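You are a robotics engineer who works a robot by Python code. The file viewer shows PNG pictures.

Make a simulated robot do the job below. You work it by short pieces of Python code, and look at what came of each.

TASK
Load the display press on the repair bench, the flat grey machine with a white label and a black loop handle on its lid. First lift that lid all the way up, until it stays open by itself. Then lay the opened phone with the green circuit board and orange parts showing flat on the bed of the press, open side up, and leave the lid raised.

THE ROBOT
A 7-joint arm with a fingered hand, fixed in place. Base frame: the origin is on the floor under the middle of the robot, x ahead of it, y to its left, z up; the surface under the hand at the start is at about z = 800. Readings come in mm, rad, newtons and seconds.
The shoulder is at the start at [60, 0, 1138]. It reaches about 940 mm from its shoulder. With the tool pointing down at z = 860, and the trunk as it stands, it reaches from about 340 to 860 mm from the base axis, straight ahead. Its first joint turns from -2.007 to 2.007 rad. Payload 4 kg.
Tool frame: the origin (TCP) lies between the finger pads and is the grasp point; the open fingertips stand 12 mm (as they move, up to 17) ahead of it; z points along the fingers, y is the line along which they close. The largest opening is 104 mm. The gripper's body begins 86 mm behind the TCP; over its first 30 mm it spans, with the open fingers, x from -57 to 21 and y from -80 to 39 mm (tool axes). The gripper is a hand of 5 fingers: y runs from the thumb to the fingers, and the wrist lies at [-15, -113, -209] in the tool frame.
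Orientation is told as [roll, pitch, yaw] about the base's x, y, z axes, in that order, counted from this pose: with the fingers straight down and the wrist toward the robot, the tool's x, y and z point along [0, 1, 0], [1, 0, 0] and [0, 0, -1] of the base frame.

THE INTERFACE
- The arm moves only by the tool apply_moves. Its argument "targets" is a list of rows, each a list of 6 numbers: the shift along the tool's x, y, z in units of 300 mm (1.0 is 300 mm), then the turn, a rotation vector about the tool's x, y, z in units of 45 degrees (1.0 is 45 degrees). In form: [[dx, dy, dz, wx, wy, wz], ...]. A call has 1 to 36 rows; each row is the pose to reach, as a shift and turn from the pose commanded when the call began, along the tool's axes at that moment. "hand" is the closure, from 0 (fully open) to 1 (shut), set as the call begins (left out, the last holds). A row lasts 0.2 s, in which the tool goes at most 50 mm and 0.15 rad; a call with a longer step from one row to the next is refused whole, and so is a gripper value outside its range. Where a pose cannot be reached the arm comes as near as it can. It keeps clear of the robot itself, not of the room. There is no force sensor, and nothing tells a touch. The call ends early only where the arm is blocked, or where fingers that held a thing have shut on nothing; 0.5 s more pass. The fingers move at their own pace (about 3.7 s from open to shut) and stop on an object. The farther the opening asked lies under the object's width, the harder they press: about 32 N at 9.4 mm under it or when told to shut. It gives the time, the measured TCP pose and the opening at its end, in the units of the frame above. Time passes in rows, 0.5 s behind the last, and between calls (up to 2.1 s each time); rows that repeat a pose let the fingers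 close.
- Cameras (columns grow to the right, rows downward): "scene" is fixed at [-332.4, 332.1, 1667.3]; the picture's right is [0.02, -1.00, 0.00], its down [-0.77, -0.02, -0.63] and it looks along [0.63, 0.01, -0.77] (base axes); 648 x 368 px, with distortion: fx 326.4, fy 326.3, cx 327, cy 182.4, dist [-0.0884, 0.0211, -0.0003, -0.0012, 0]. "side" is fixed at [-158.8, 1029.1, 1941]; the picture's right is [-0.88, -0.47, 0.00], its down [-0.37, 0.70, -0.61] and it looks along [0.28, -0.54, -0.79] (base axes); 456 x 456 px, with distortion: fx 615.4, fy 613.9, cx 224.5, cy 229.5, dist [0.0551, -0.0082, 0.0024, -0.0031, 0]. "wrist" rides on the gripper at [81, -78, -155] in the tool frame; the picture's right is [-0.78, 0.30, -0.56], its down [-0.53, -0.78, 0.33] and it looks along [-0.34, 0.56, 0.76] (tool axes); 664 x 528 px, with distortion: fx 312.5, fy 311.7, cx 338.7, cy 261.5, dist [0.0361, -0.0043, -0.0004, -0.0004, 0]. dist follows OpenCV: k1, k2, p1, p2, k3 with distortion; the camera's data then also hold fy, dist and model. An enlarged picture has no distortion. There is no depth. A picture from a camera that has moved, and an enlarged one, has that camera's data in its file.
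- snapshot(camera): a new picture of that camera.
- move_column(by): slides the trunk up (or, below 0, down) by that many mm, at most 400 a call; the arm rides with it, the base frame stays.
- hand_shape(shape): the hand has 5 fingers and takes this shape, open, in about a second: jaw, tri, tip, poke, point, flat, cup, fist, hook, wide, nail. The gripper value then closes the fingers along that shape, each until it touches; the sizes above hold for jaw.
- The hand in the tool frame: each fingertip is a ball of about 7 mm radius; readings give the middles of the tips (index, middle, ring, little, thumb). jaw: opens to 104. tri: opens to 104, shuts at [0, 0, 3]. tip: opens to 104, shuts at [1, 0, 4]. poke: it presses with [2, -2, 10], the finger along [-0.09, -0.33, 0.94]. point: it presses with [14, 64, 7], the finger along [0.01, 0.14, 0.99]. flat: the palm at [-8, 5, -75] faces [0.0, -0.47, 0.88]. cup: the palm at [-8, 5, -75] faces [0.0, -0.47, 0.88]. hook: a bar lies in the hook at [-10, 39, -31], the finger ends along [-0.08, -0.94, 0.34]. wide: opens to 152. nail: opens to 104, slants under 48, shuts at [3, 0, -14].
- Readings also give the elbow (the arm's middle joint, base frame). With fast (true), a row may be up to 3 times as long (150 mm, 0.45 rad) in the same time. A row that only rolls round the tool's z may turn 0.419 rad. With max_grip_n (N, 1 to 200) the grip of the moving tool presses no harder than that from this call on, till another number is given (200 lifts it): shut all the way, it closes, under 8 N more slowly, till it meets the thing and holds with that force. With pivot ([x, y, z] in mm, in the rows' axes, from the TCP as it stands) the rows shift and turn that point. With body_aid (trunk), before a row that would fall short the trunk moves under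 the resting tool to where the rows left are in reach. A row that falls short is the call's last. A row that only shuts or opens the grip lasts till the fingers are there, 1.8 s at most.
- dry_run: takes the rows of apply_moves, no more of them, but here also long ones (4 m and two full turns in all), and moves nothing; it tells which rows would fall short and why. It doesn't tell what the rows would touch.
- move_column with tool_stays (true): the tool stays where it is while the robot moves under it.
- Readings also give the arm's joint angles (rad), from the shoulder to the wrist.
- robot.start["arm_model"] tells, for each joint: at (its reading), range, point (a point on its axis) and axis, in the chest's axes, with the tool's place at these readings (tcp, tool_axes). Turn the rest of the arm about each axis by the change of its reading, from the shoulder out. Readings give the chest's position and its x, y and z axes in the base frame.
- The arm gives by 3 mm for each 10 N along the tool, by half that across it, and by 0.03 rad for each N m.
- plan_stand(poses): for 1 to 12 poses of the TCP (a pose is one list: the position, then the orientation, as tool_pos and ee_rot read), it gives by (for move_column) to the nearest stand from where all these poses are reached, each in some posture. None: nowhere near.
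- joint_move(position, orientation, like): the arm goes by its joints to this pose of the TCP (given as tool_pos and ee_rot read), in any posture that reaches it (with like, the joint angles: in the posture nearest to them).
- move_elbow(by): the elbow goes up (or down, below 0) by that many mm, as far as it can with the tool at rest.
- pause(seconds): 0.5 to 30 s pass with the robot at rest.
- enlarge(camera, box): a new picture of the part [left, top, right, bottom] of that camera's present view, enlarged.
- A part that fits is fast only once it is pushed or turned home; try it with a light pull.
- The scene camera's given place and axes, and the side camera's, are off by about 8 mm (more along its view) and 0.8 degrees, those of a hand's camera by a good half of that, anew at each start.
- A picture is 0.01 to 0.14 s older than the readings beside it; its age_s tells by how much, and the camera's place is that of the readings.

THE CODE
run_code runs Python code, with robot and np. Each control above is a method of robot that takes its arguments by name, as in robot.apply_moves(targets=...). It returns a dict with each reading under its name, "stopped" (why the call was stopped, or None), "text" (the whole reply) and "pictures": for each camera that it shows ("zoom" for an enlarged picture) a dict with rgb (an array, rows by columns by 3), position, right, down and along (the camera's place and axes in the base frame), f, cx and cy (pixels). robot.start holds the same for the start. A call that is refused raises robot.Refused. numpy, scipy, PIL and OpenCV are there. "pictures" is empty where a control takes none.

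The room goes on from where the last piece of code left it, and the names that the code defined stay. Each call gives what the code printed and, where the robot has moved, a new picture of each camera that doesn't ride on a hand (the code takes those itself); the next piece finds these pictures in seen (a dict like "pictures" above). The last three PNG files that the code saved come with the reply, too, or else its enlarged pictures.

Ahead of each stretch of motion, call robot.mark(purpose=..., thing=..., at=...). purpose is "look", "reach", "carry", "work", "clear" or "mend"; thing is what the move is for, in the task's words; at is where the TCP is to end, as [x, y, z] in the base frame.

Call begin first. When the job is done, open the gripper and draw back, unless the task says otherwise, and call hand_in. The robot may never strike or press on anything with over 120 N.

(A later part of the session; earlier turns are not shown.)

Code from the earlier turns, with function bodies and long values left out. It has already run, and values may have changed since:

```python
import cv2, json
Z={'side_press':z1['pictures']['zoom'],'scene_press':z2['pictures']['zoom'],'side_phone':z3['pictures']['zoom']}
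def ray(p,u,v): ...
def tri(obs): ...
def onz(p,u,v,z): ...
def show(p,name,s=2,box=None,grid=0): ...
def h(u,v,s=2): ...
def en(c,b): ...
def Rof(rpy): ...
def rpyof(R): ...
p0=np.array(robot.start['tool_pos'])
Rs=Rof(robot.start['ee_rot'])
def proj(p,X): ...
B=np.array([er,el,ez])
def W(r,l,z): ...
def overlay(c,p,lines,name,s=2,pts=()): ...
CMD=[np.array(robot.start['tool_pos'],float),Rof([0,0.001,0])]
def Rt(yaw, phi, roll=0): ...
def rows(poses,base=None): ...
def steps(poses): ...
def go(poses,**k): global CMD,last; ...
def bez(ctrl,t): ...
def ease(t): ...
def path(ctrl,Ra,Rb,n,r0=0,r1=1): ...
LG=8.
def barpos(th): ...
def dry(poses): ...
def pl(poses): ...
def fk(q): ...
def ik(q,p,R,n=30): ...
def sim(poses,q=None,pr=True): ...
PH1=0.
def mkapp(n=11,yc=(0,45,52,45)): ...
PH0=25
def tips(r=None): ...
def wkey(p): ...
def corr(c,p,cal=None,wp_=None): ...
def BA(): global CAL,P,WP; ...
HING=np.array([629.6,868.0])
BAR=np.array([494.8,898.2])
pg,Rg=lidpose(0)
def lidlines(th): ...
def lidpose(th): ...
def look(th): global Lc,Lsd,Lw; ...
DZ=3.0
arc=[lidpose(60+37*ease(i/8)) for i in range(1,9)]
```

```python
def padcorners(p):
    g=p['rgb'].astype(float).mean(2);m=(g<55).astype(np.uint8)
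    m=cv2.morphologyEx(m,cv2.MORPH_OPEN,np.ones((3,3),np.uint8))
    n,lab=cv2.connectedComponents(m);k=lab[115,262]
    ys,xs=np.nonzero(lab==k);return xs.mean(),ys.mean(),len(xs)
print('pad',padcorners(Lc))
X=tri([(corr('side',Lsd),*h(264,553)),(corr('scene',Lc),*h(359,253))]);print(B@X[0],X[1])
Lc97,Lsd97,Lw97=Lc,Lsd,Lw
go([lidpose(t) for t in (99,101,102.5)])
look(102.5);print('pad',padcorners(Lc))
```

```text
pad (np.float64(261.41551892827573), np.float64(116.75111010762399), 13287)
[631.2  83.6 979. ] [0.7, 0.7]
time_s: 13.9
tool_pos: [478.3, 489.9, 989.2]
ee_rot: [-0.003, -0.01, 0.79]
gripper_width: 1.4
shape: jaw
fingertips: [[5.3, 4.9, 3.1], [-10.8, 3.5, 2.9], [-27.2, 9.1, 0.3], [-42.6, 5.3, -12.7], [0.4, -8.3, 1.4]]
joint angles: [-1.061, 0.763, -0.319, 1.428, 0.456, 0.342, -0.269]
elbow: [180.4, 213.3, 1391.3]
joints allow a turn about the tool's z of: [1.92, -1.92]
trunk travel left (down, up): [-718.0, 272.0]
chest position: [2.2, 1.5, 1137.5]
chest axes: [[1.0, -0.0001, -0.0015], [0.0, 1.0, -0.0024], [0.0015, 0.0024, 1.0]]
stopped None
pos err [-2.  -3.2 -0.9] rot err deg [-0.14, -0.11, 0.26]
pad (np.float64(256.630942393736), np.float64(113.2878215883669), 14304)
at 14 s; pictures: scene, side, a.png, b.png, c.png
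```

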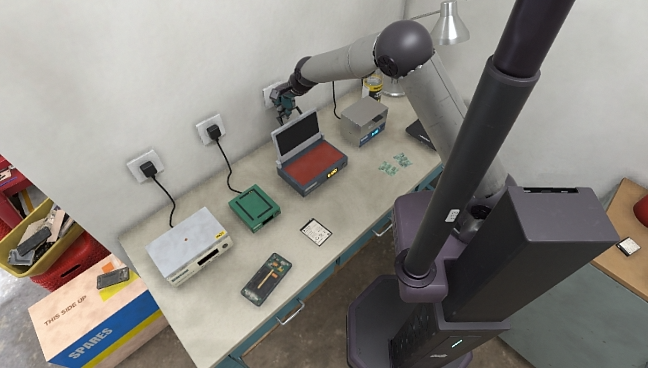

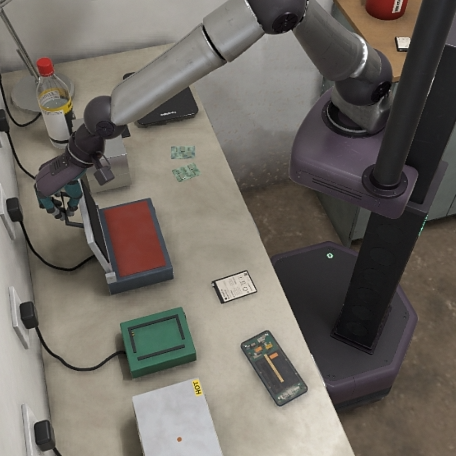

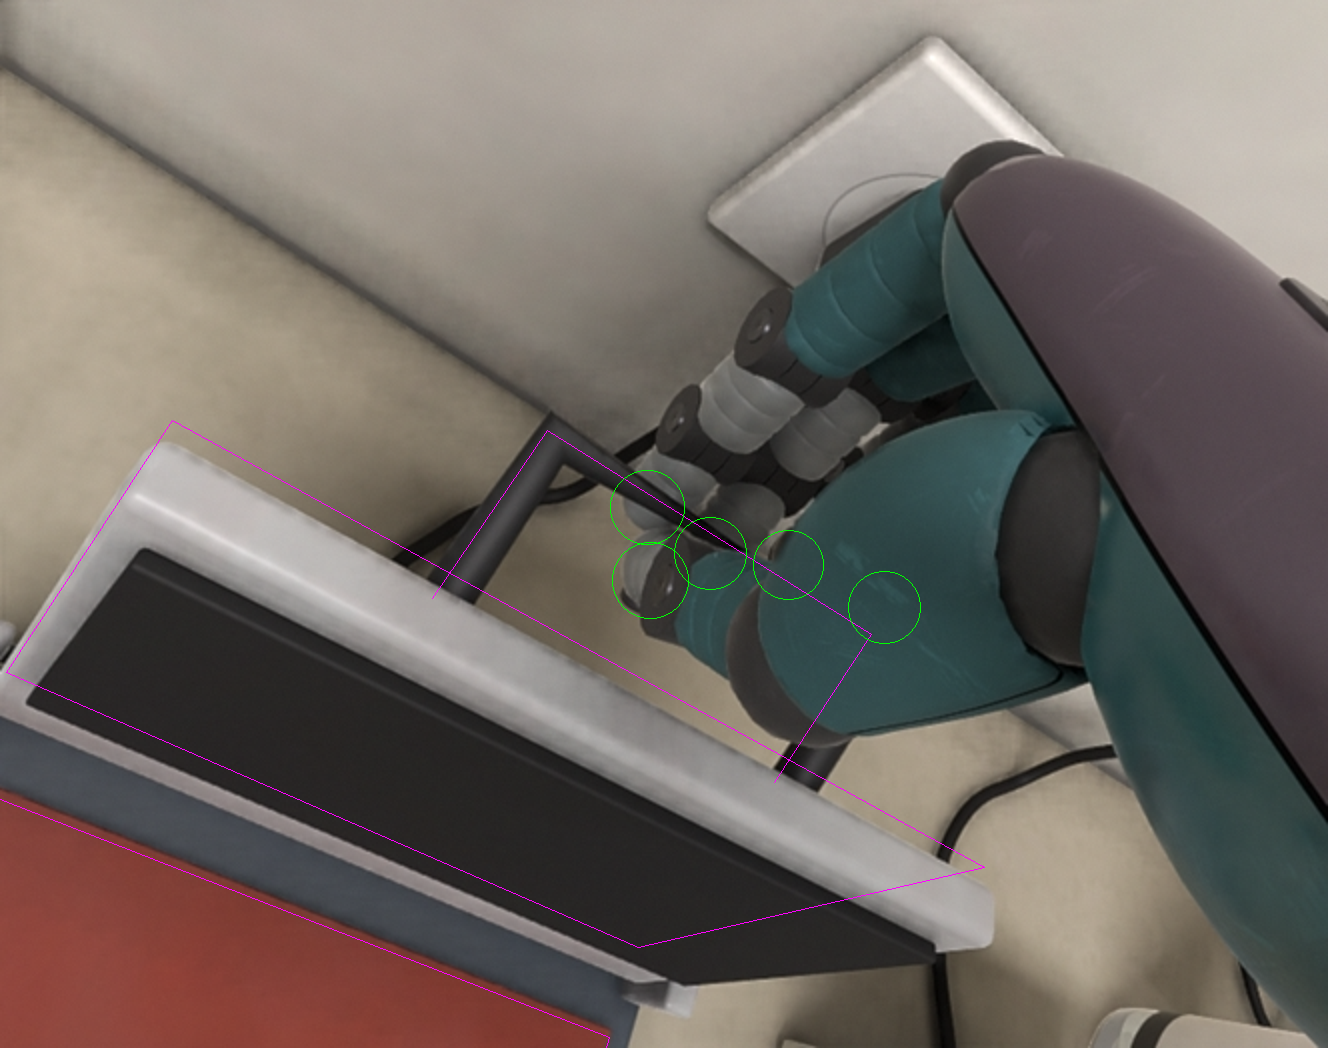

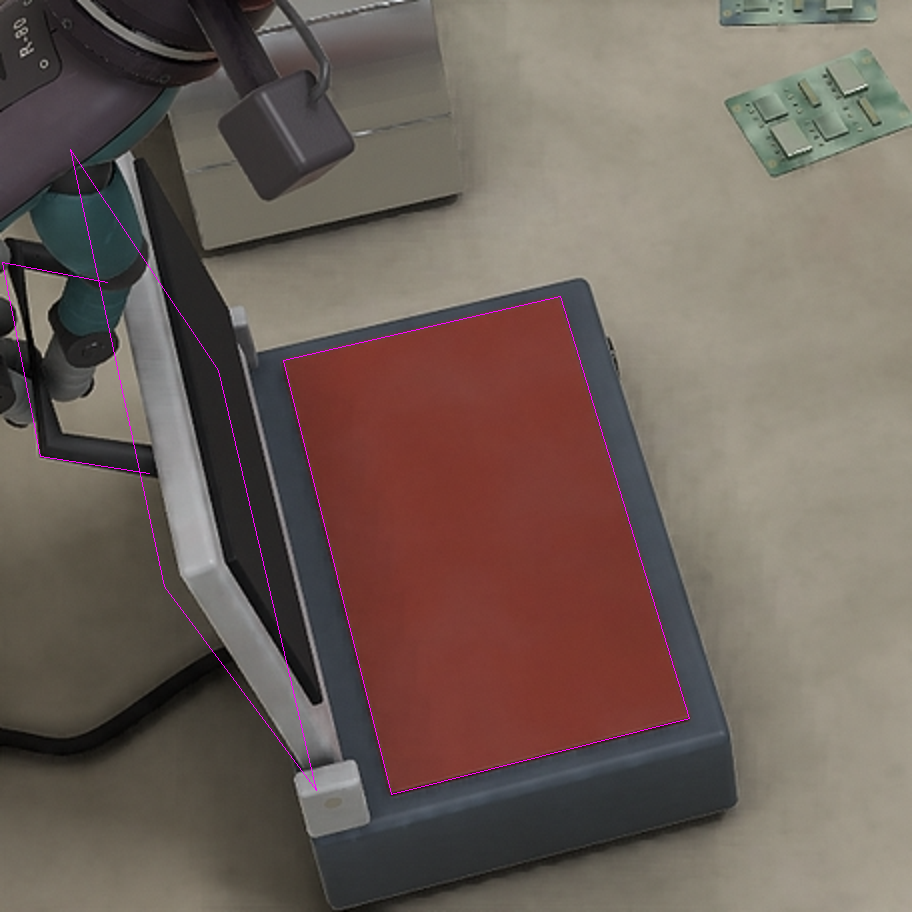

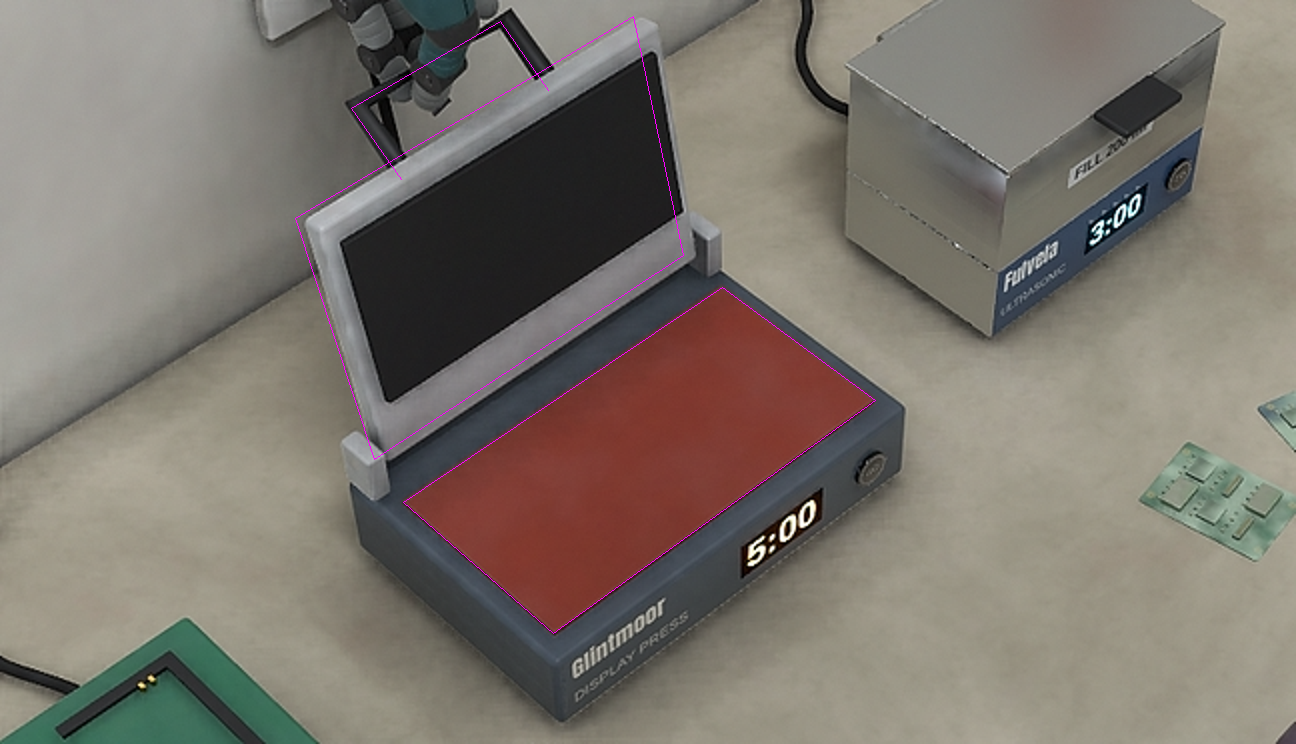

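```python
def camM(p): return np.array([p['right'],p['down'],p['along']]).T
w_=robot.start['pictures']['wrist'];CR=Rs.T@camM(w_);CP=Rs.T@(w_['position']-p0)
def settled(p):
    R=camM(p)@np.linalg.inv(CR);return p['position']-R@CP,R
print('settled err',B@(settled(Lw)[0]-CMD[0]))
X=tri([(corr('side',Lsd),*h(233,562)),(corr('scene',Lc),*h(344,243))]);print(B@X[0],X[1])
go([lidpose(t) for t in (104.5,106.5,107.5)])
look(106);print('pad',padcorners(Lc));print('settled err',B@(settled(Lw)[0]-CMD[0]))
```

```text
settled err [-2.8 -1.3  1.8]
[640.6  83.8 978.4] [0.6, 0.6]
time_s: 15.1
tool_pos: [486.8, 497.1, 985.1]
ee_rot: [-0.005, 0.014, 0.795]
gripper_width: 1.3
shape: jaw
fingertips: [[6.0, 3.2, 2.9], [-10.8, 3.5, 2.9], [-27.3, 7.8, -1.1], [-42.1, 5.5, -12.5], [0.5, -9.2, 2.2]]
joint angles: [-1.056, 0.806, -0.33, 1.358, 0.447, 0.396, -0.255]
elbow: [185.1, 220.7, 1380.7]
joints allow a turn about the tool's z of: [1.745, -1.745]
trunk travel left (down, up): [-718.0, 272.0]
chest position: [1.1, 1.3, 1137.4]
chest axes: [[1.0, 0.0, -0.0009], [0.0, 1.0, -0.0018], [0.0009, 0.0018, 1.0]]
stopped None
pos err [-1.  -3.5  0.6] rot err deg [-0.35, -0.06, 0.55]
pad (np.float64(252.96737031364452), np.float64(110.85942598388493), 15017)
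settled err [-3.6 -1.   2.8]
at 15 s; pictures: scene, side, a.png, b.png, c.png
```

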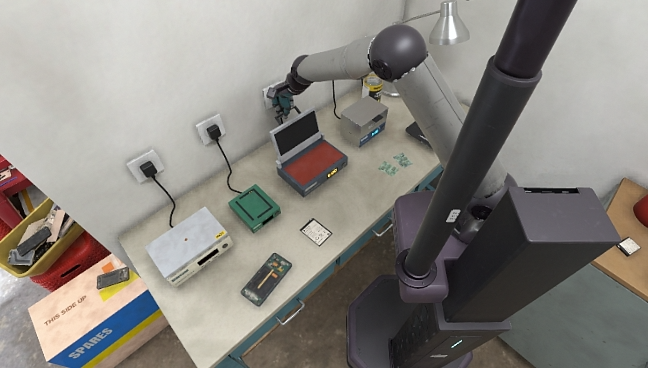

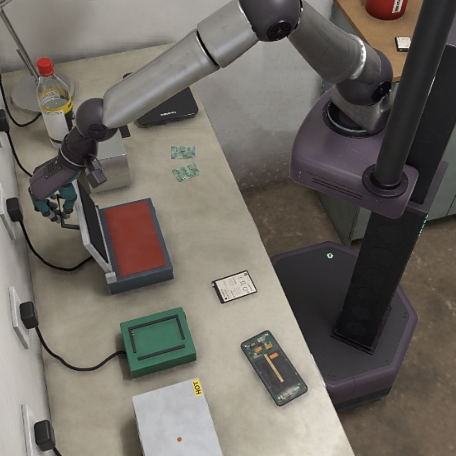

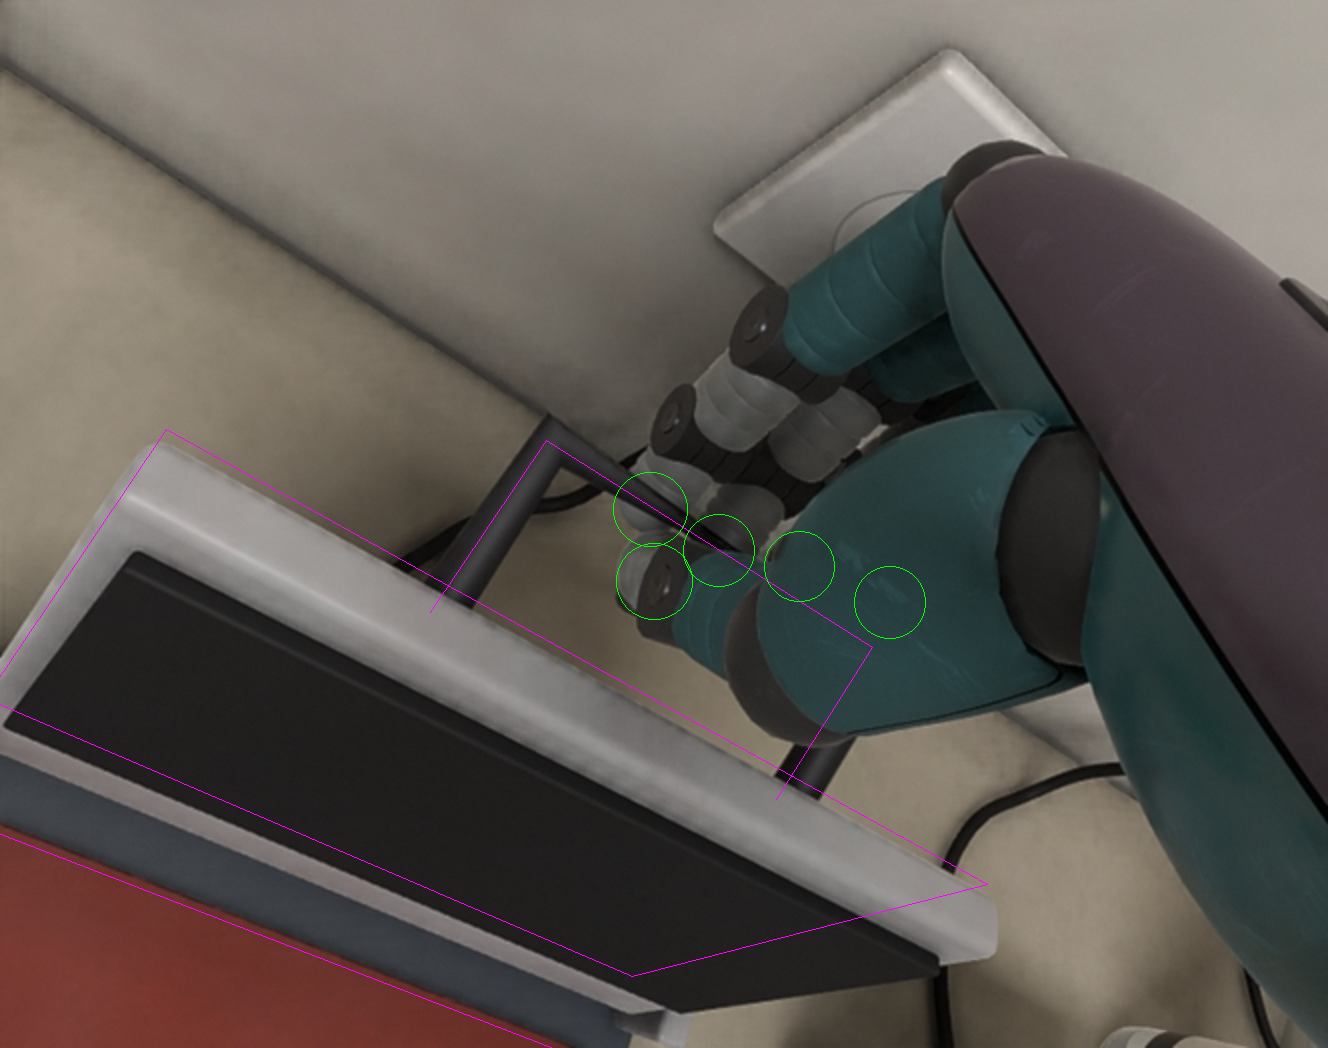

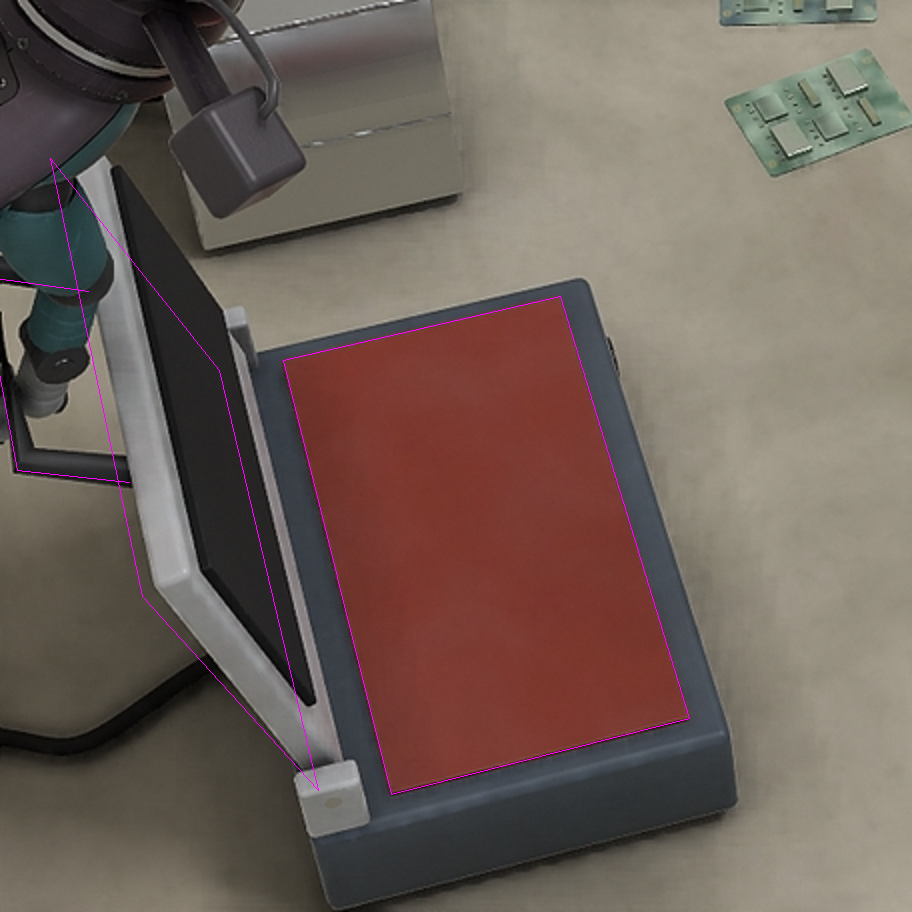

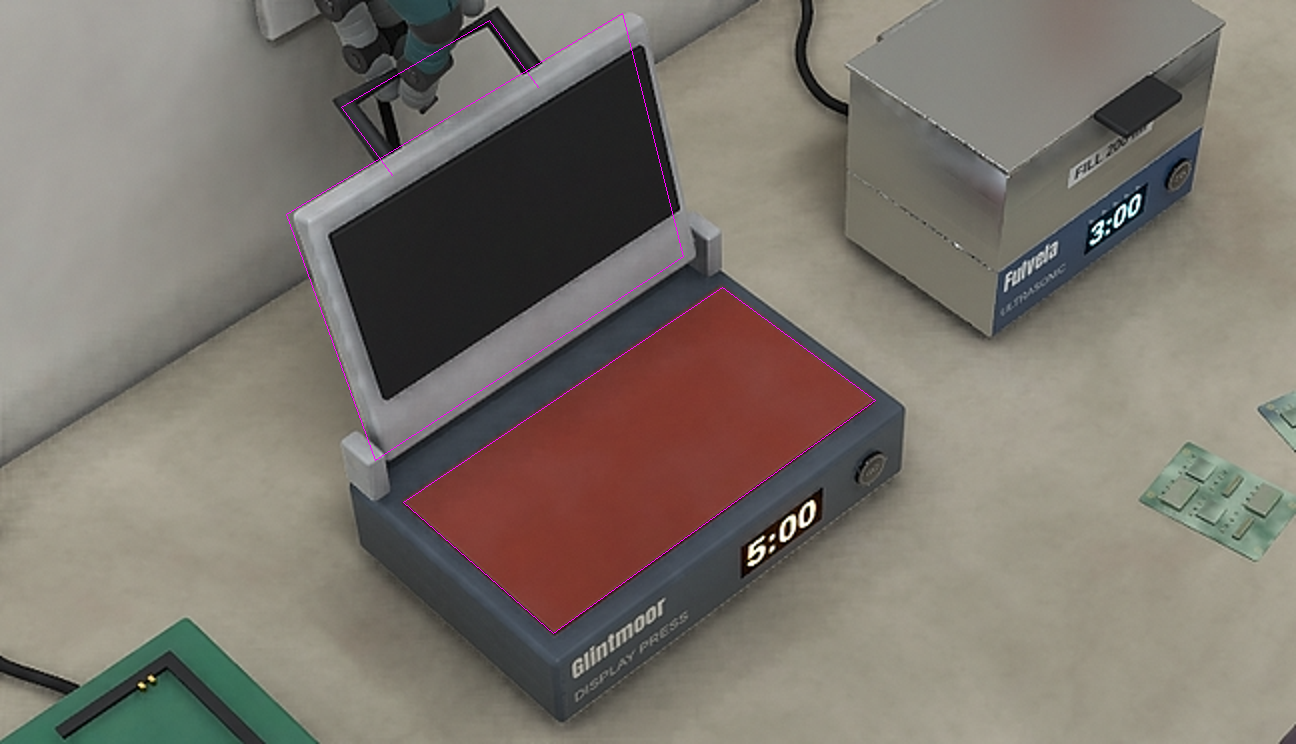

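```python
def ang(sd,sc,a,b,c,d):
    A=B@tri([(corr('side',sd),*h(*a)),(corr('scene',sc),*h(*b))])[0];C=B@tri([(corr('side',sd),*h(*c)),(corr('scene',sc),*h(*d))])[0]
    print(A,C,'edge angle',90+np.degrees(np.arctan2(A[0]-C[0],A[2]-C[2])),'polar',90+np.degrees(np.arctan2(A[0]-HING[0],A[2]-HING[1])))
ang(Lsd97,Lc97,(268,552),(360,254),(331,700),(393,407))
ang(Lsd,Lc,(208,568),(333,238),(315,702),(386,401))
Lc105,Lsd105=Lc,Lsd
show(en('side',[0,150,110,260]),'a.png')
```

```text
[630.   84.  979.6] [622.6  84.6 897.9] edge angle 95.13126804641391 polar 90.18332151391344
[648.   83.5 976.7] [627.5  84.3 898. ] edge angle 104.58061649126054 polar 99.60427386418759
at 15 s; pictures: a.png
```

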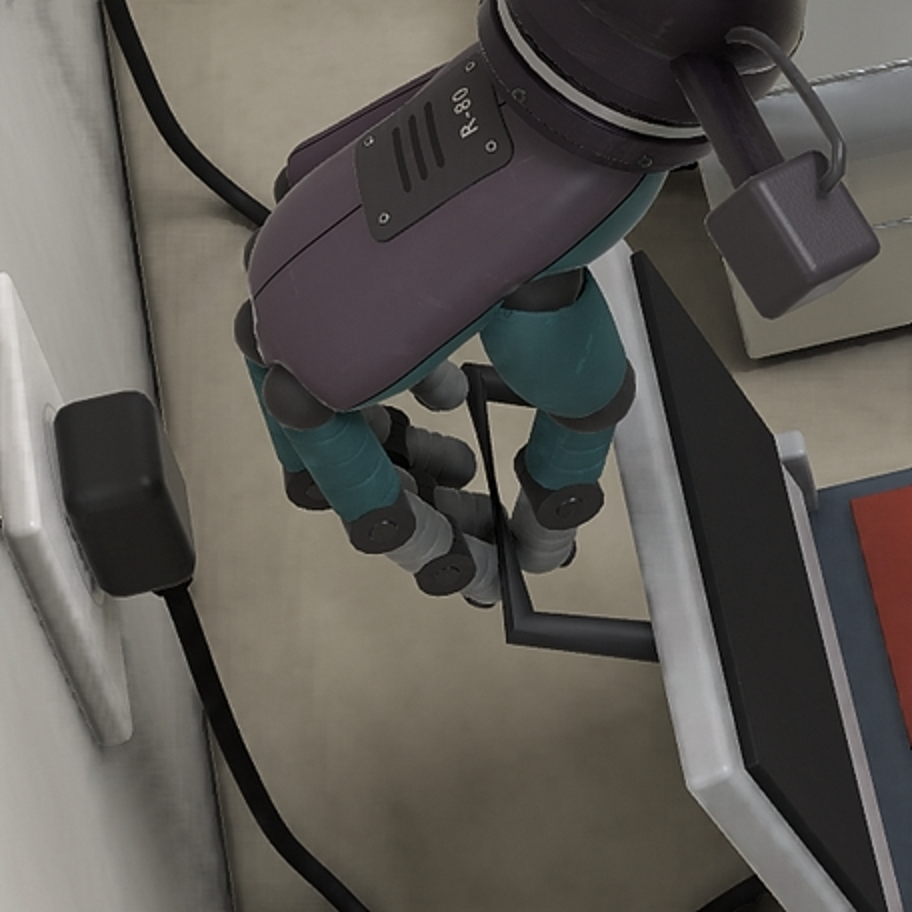

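```python
p_,R_=lidpose(109.2)
go([(p_+[0,0,1],R_)])
look(105);print('pad',padcorners(Lc));print('settled err',B@(settled(Lw)[0]-CMD[0]))
```

```text
time_s: 15.8
tool_pos: [488.0, 500.0, 984.2]
ee_rot: [-0.007, 0.018, 0.789]
gripper_width: 2.3
shape: jaw
fingertips: [[6.0, 3.2, 2.9], [-10.8, 3.5, 2.9], [-28.5, 7.7, 0.3], [-42.5, 4.2, -12.1], [0.5, -9.2, 2.2]]
joint angles: [-1.059, 0.819, -0.337, 1.34, 0.445, 0.407, -0.243]
elbow: [187.0, 223.4, 1377.0]
joints allow a turn about the tool's z of: [1.745, -1.745]
trunk travel left (down, up): [-718.0, 272.0]
chest position: [1.0, 1.3, 1137.4]
chest axes: [[1.0, 0.0, -0.0008], [0.0, 1.0, -0.0018], [0.0008, 0.0018, 1.0]]
stopped None
pos err [-2.3 -3.   0.8] rot err deg [-0.31, -0.26, 0.21]
pad (np.float64(251.32288297802125), np.float64(109.70866609464721), 15151)
settled err [-3.7 -0.   2.7]
at 16 s; pictures: scene, side, a.png, b.png, c.png
```

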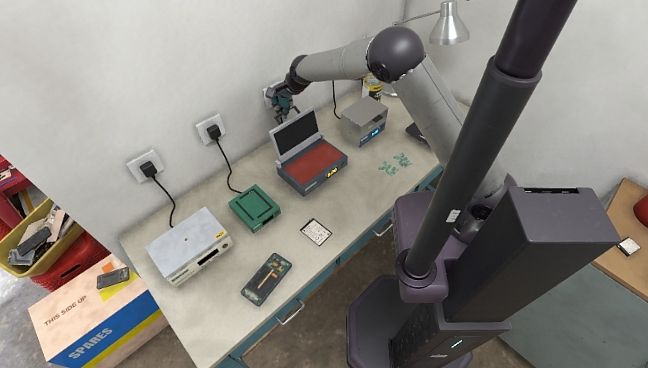

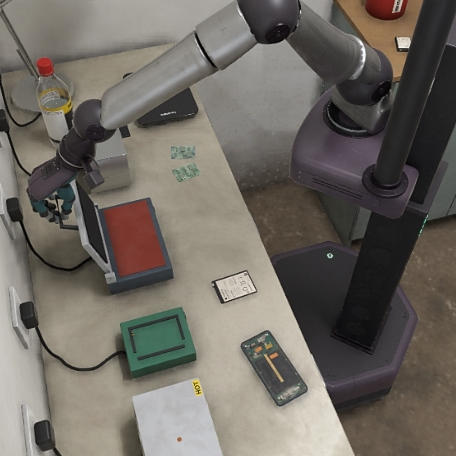

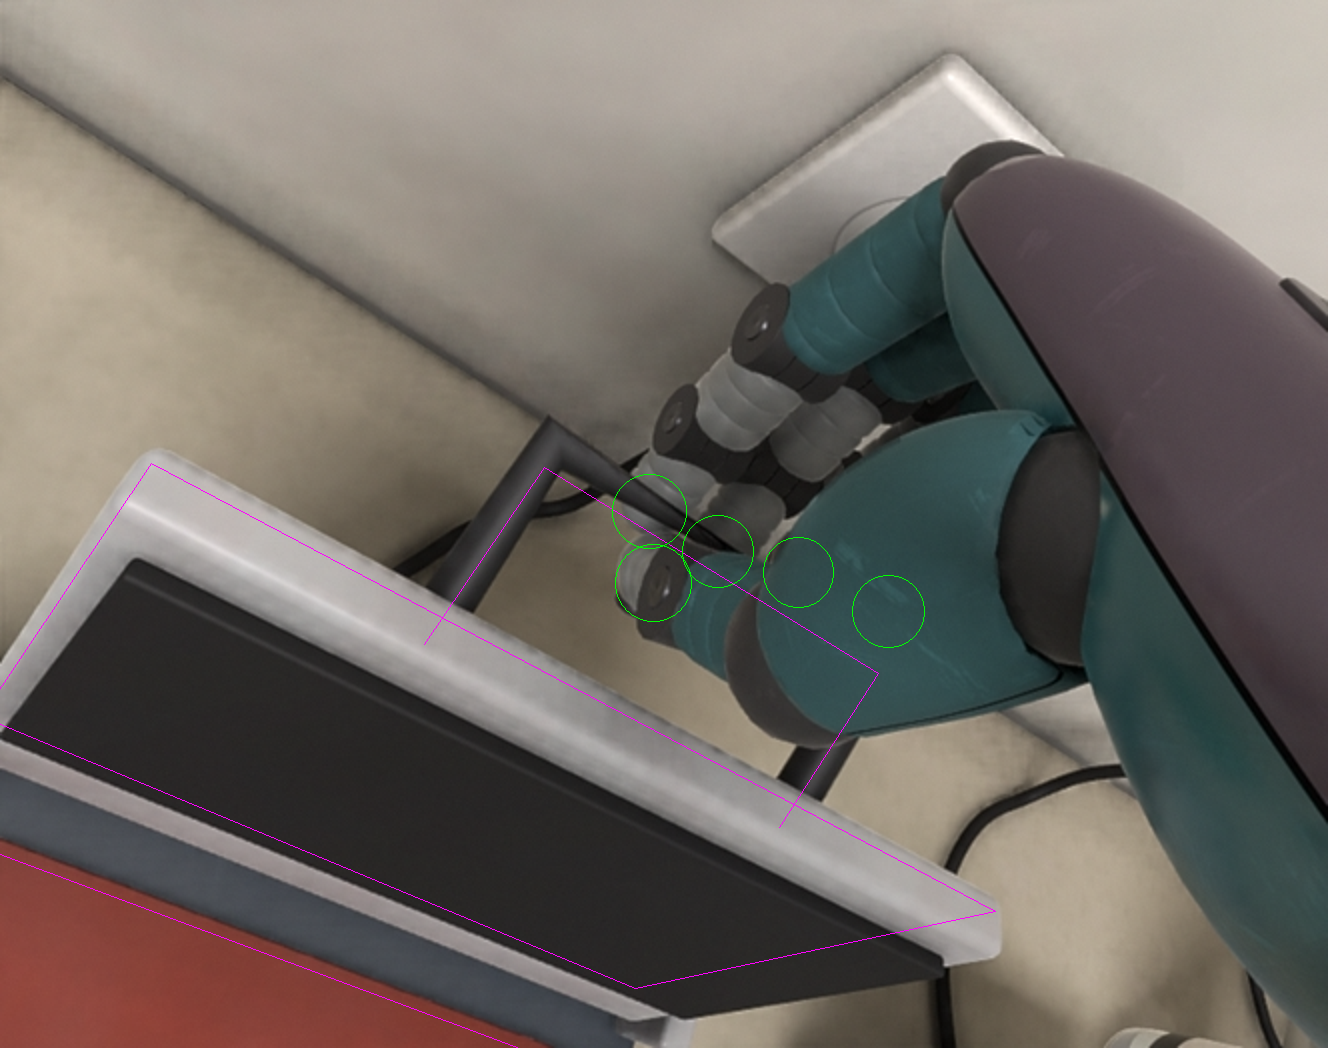

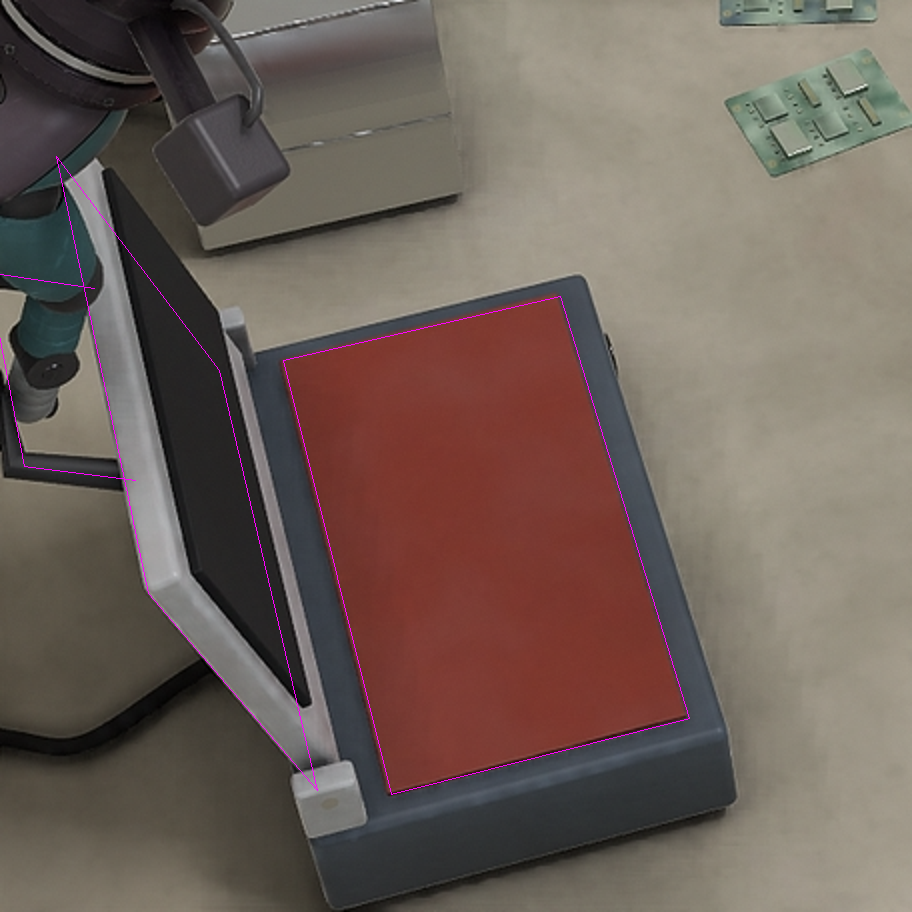

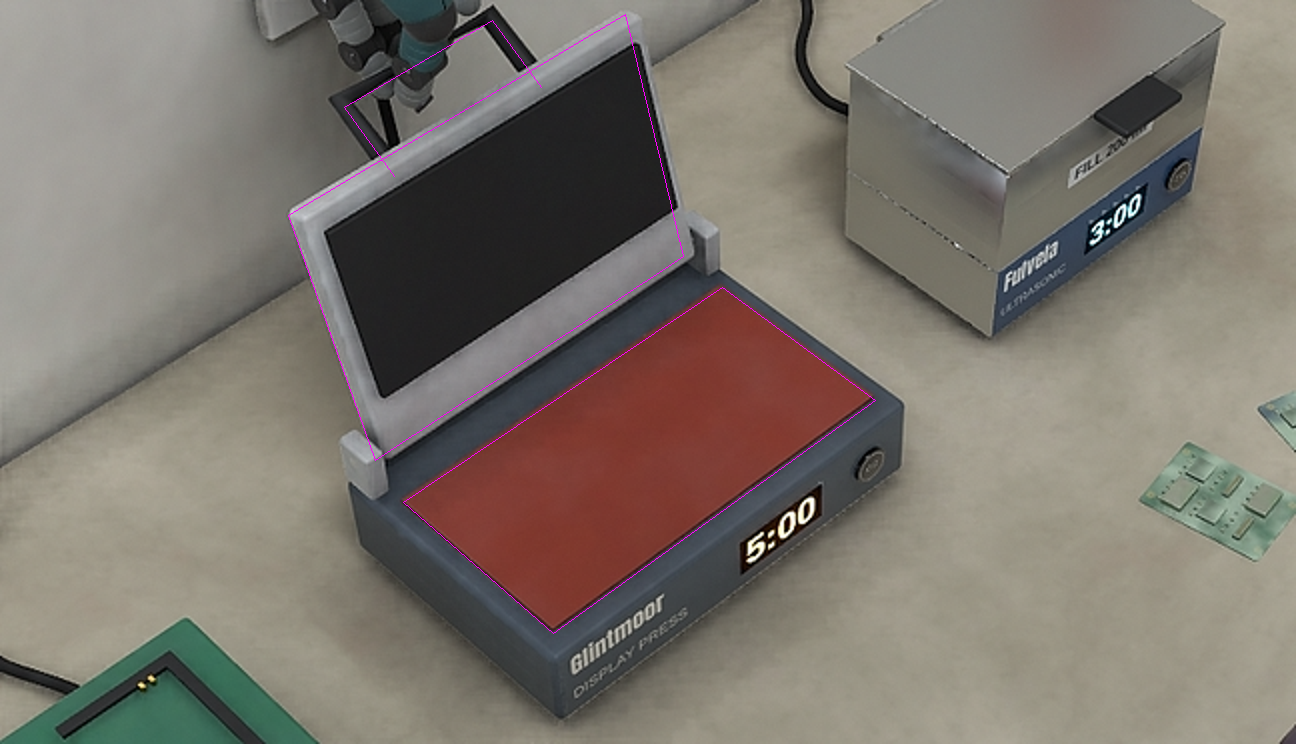

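```python
robot.mark(purpose='clear',thing='lid of the display press',at=W(696,9,988).tolist())
R_=CMD[1]
go([(W(696,9,986),R_),(W(696,9,987),R_),(W(696.5,9,988.5),R_)],hand=0.79)
look(105);print('pad',padcorners(Lc))
phc=np.mean([P[k] for k in('ph_TL','ph_TR','ph_BL','ph_BR')],0);d=P['ph_TL']+P['ph_TR']-P['ph_BL']-P['ph_BR']
phyaw=np.degrees(np.arctan2(d[1],d[0]))+90;print(phc,phyaw)
Rp=Rt(phyaw,0);pre=np.r_[(phc+2*Rp[:,0])[:2],860]
def mk2(yc,n=18):
    out=[]
    for i in range(1,n+1):
        t=ease(i/n)
        out.append((bez([CMD[0],CMD[0]+[0,0,95],W(650,70,1070),pre+[10,0,150],pre],t),Rt(float(bez(yc,t)),-1*(1-t))))
    return out
for yc in [(45,47,52,phyaw),(45,50,60,phyaw),(45,50,70,phyaw),(45,55,75,phyaw),(45,55,85,phyaw),(45,60,90,phyaw)]:
    a=mk2(yc);Q=np.array([last['joint angles']]+sim(a,last['joint angles'],pr=False))
    print(yc[:3],np.round(steps(a),3).tolist(),abs(np.diff(Q,axis=0)).sum().round(2),abs(np.diff(Q,axis=0)).max().round(2),Q[-1].round(2).tolist(),dry(a+[(pre-[0,0,50],Rp)]))
```

```text
time_s: 16.9
tool_pos: [486.9, 498.7, 988.7]
ee_rot: [0.0, 0.02, 0.788]
gripper_width: 23.0
shape: jaw
fingertips: [[6.1, 17.2, 4.1], [-11.3, 18.4, 4.9], [-28.3, 18.4, 0.0], [-41.9, 20.0, -12.7], [-0.3, -19.7, 3.4]]
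joint angles: [-1.056, 0.803, -0.332, 1.354, 0.445, 0.41, -0.244]
elbow: [184.9, 219.4, 1379.2]
joints allow a turn about the tool's z of: [1.745, -1.745]
trunk travel left (down, up): [-718.0, 272.0]
chest position: [1.8, 2.1, 1138.1]
chest axes: [[1.0, 0.0, -0.0012], [0.0, 1.0, -0.0023], [0.0012, 0.0023, 1.0]]
stopped None
pos err [ 0.8 -0.2  0.2] rot err deg [-0.1, 0.1, 0.15]
pad (np.float64(252.96689976689976), np.float64(110.86406926406926), 15015)
[  3.1 511.8 808.8] 56.9059629114459
(45, 47, 52) [55.765, 0.016] 7.71 0.47 [-1.95, 0.83, -0.16, 1.82, -1.41, 0.37, 2.2] every row is in reach
(45, 50, 60) [55.765, 0.022] 7.78 0.45 [-1.95, 0.83, -0.16, 1.82, -1.41, 0.37, 2.2] every row is in reach
(45, 50, 70) [55.765, 0.033] 6.43 0.4 [-1.95, 0.92, -0.74, 2.06, -0.55, 0.02, 1.7] every row is in reach
(45, 55, 75) [55.765, 0.039] 6.14 0.33 [-1.95, 0.92, -0.76, 2.08, -0.19, 0.02, 1.37] every row is in reach
(45, 55, 85) [55.765, 0.051] 5.75 0.29 [-1.95, 0.93, -0.77, 2.09, 0.24, 0.01, 0.95] every row is in reach
(45, 60, 90) [55.765, 0.058] 6.06 0.28 [-1.95, 0.93, -0.77, 2.09, 0.36, 0.01, 0.83] every row is in reach
at 17 s; pictures: scene, side, a.png, b.png, c.png
```

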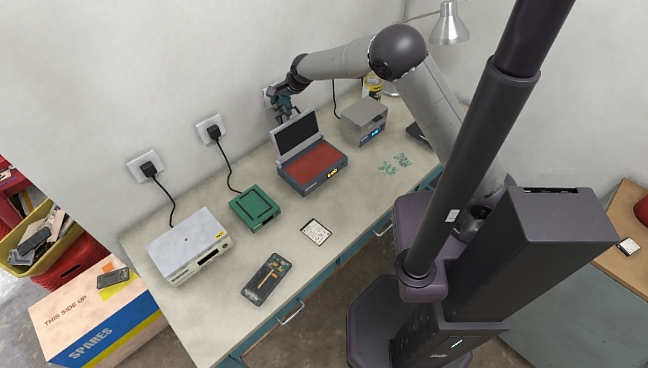

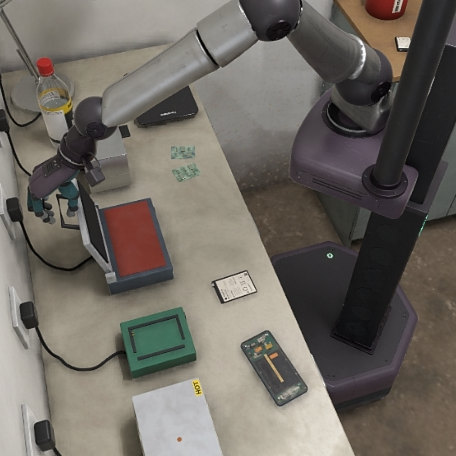

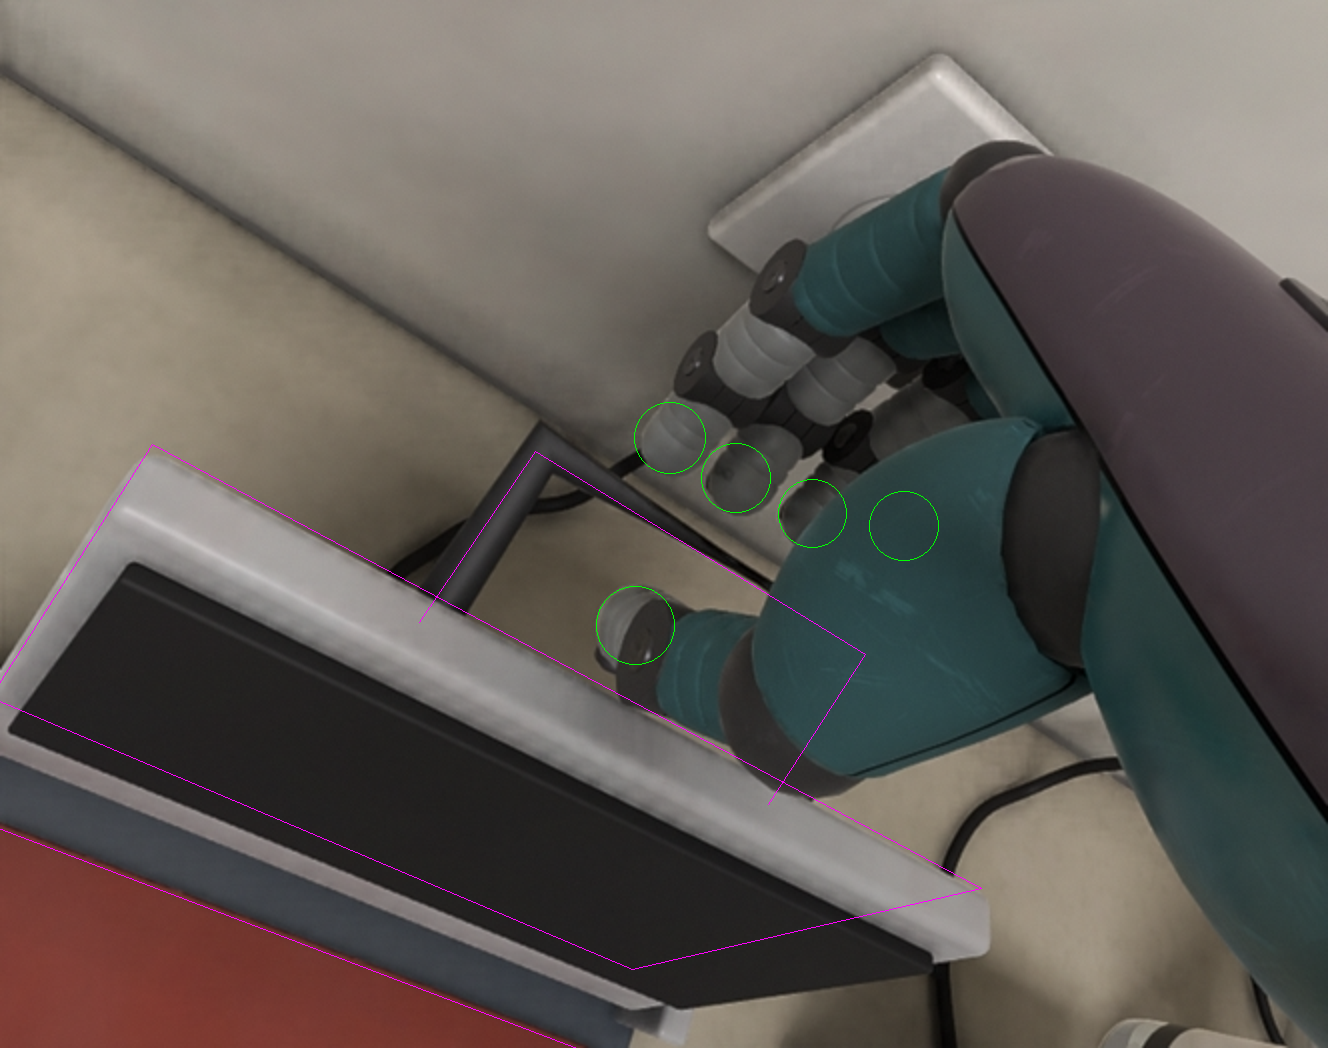

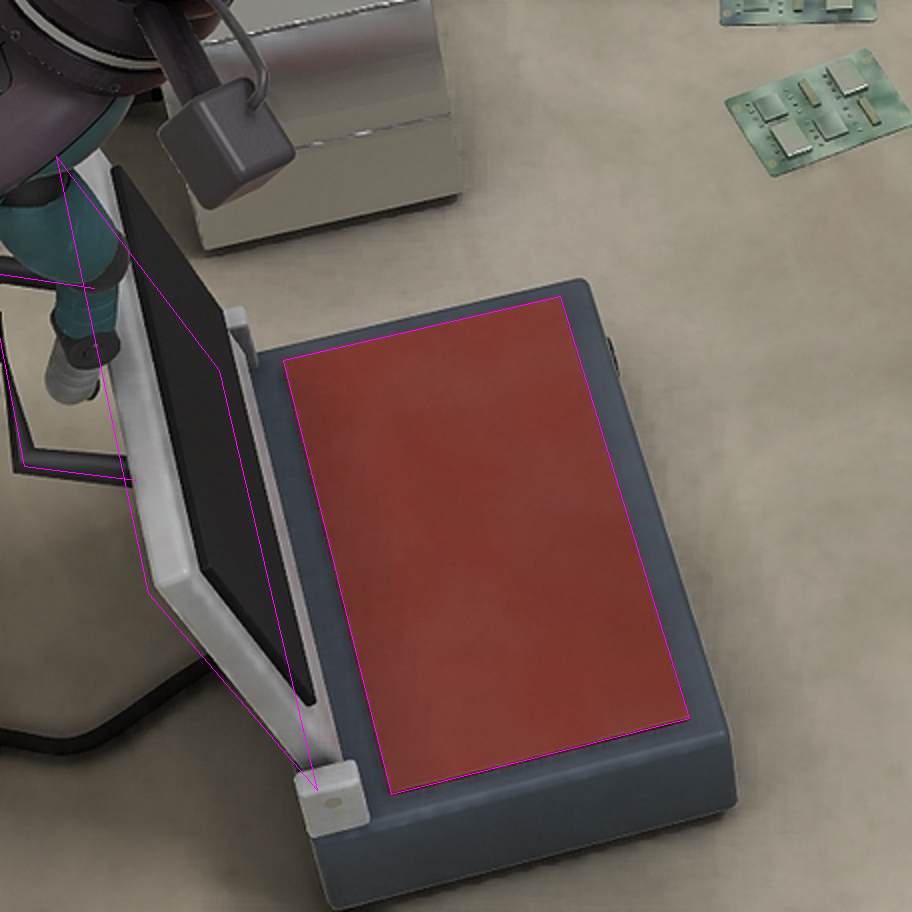

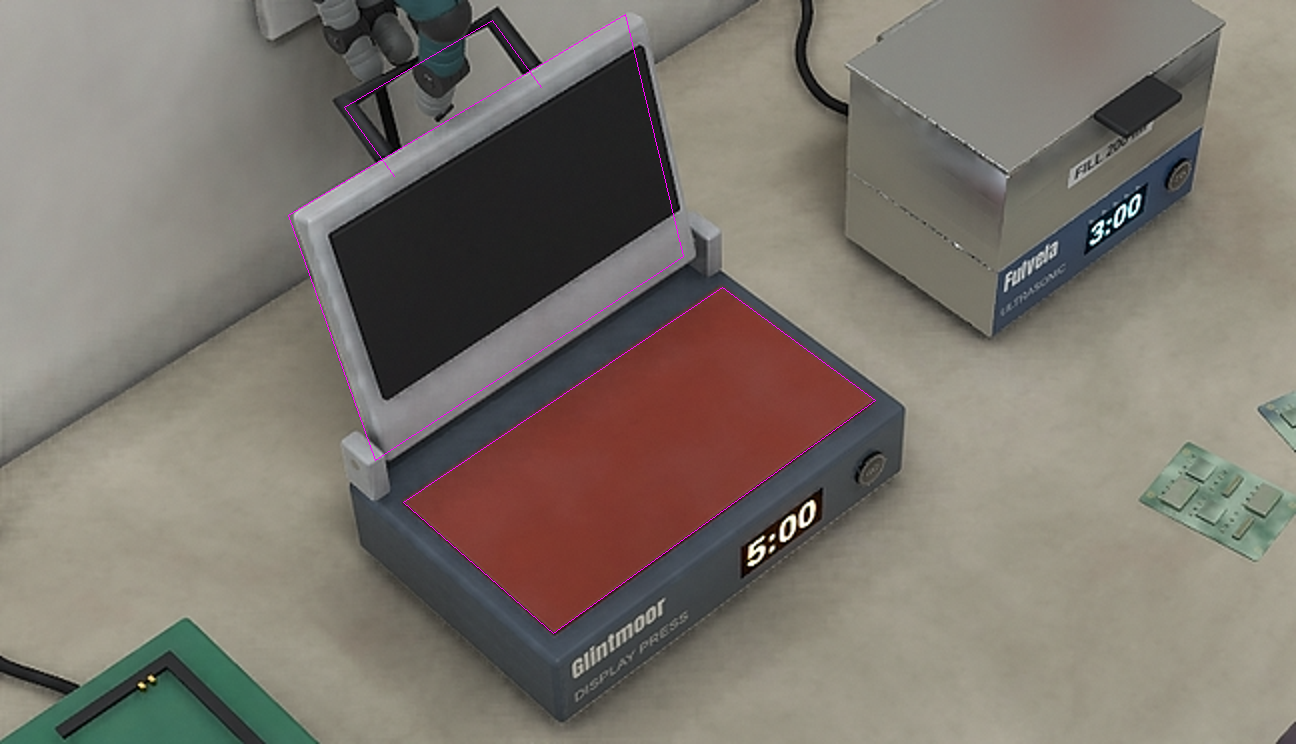

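```python
up=CMD[0]+[0,0,35]
robot.mark(purpose='clear',thing='lid of the display press',at=up.tolist())
go([(CMD[0]+[0,0,14],CMD[1]),(up,CMD[1])])
def mk2(yc,n=16):
    out=[]
    for i in range(1,n+1):
        t=ease(i/n)
        out.append((bez([CMD[0],W(630,80,1065),pre+[25,0,130],pre],t),Rt(float(bez(yc,t)),-1*(1-t))))
    return out
a=mk2((45,50,phyaw,phyaw));t=dry(a+[(pre-[0,0,50],Rp)]);print(steps(a),t)
assert t.startswith('every')
robot.mark(purpose='reach',thing='opened phone with the green circuit board',at=(pre-[0,0,47]).tolist())
go(a,hand=0.16)
R2=dict(last)
W2=robot.snapshot(camera='wrist')['pictures']['wrist']
Z['wrist_2']=en('wrist',[170,180,480,460]);Z['side_2']=en('side',[215,295,330,410]);Z['scene_2']=en('scene',[195,235,320,310])
pts=[(x,7) for x in tips()]+[(P[k],2) for k in P if k.startswith('ph')]
for c,n in(('wrist','a'),('side','b'),('scene','c')): overlay(c,Z[c+'_2'],[],n+'.png',pts=pts)
```

```text
time_s: 17.9
tool_pos: [484.7, 497.2, 1023.0]
ee_rot: [0.0, 0.02, 0.788]
gripper_width: 23.3
shape: jaw
fingertips: [[6.1, 17.2, 4.1], [-11.3, 18.4, 4.9], [-28.3, 18.2, 0.9], [-41.9, 20.0, -12.7], [0.1, -19.0, 2.3]]
joint angles: [-1.075, 0.754, -0.365, 1.332, 0.417, 0.485, -0.213]
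elbow: [174.6, 210.1, 1393.5]
joints allow a turn about the tool's z of: [1.745, -1.745]
trunk travel left (down, up): [-718.0, 272.0]
chest position: [1.6, 1.9, 1138.1]
chest axes: [[1.0, 0.0, -0.0011], [0.0, 1.0, -0.0023], [0.0011, 0.0023, 1.0]]
stopped None
pos err [-1.4 -1.7 -0.5] rot err deg [-0.1, 0.1, 0.15]
(np.float64(51.38067371161682), 0.02069040776210702) every row is in reach
Traceback (most recent call last):
  File "code27", line 14, in <module>
    go(a,hand=0.16)
    ~~^^^^^^^^^^^^^
  File "code11", line 15, in go
    last=robot.apply_moves(targets=rows(poses),**k)
Refused: row 8 steps farther than a row can; nothing moved
at 18 s; pictures: scene, side
```

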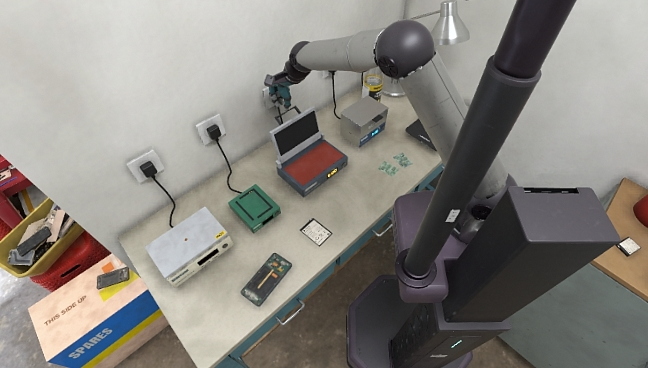

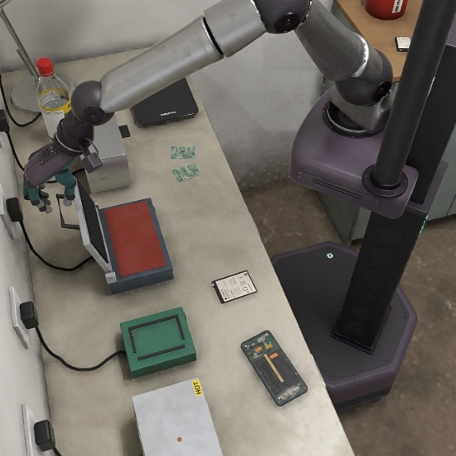

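```python
a=mk2((45,50,phyaw,phyaw),18);print(steps(a));print([ (B@p).round().tolist() for p,_ in a[:9]])
go(a,hand=0.16)
R2=dict(last)
W2=robot.snapshot(camera='wrist')['pictures']['wrist']
Z['wrist_2']=en('wrist',[170,180,480,460]);Z['side_2']=en('side',[215,295,330,410]);Z['scene_2']=en('scene',[195,235,320,310])
pts=[(x,7) for x in tips()]+[(P[k],2) for k in P if k.startswith('ph')]
for c,n in(('wrist','a'),('side','b'),('scene','c')): overlay(c,Z[c+'_2'],[],n+'.png',pts=pts)
print('settled err',(settled(W2)[0]-CMD[0]))
```

```text
(np.float64(45.72876374395897), 0.01839081725827048)
[[690.0, 16.0, 1027.0], [679.0, 27.0, 1031.0], [665.0, 42.0, 1034.0], [647.0, 61.0, 1035.0], [626.0, 85.0, 1034.0], [600.0, 112.0, 1031.0], [572.0, 141.0, 1026.0], [542.0, 173.0, 1017.0], [512.0, 205.0, 1006.0]]
time_s: 23.9
tool_pos: [1.2, 511.5, 858.9]
ee_rot: [-0.004, -0.001, 0.995]
gripper_width: 86.4
shape: jaw
fingertips: [[6.2, 49.7, 3.4], [-9.9, 51.1, 3.7], [-28.0, 51.3, 0.2], [-42.5, 49.8, -15.0], [0.0, -52.1, 2.6]]
joint angles: [-1.695, 0.824, 0.169, 1.836, -1.602, 0.565, 2.243]
elbow: [29.2, 256.5, 1373.7]
joints allow a turn about the tool's z of: [2.269, -3.665]
trunk travel left (down, up): [-718.0, 272.0]
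chest position: [0.2, 1.9, 1138.4]
chest axes: [[1.0, 0.0, 0.0003], [0.0, 1.0, -0.0024], [-0.0003, 0.0024, 1.0]]
stopped None
pos err [-0.3 -1.4 -1.1] rot err deg [-0.08, -0.22, 0.1]
settled err [-1.3 -2.4 -0.2]
at 24 s; pictures: scene, side, a.png, b.png, c.png
```

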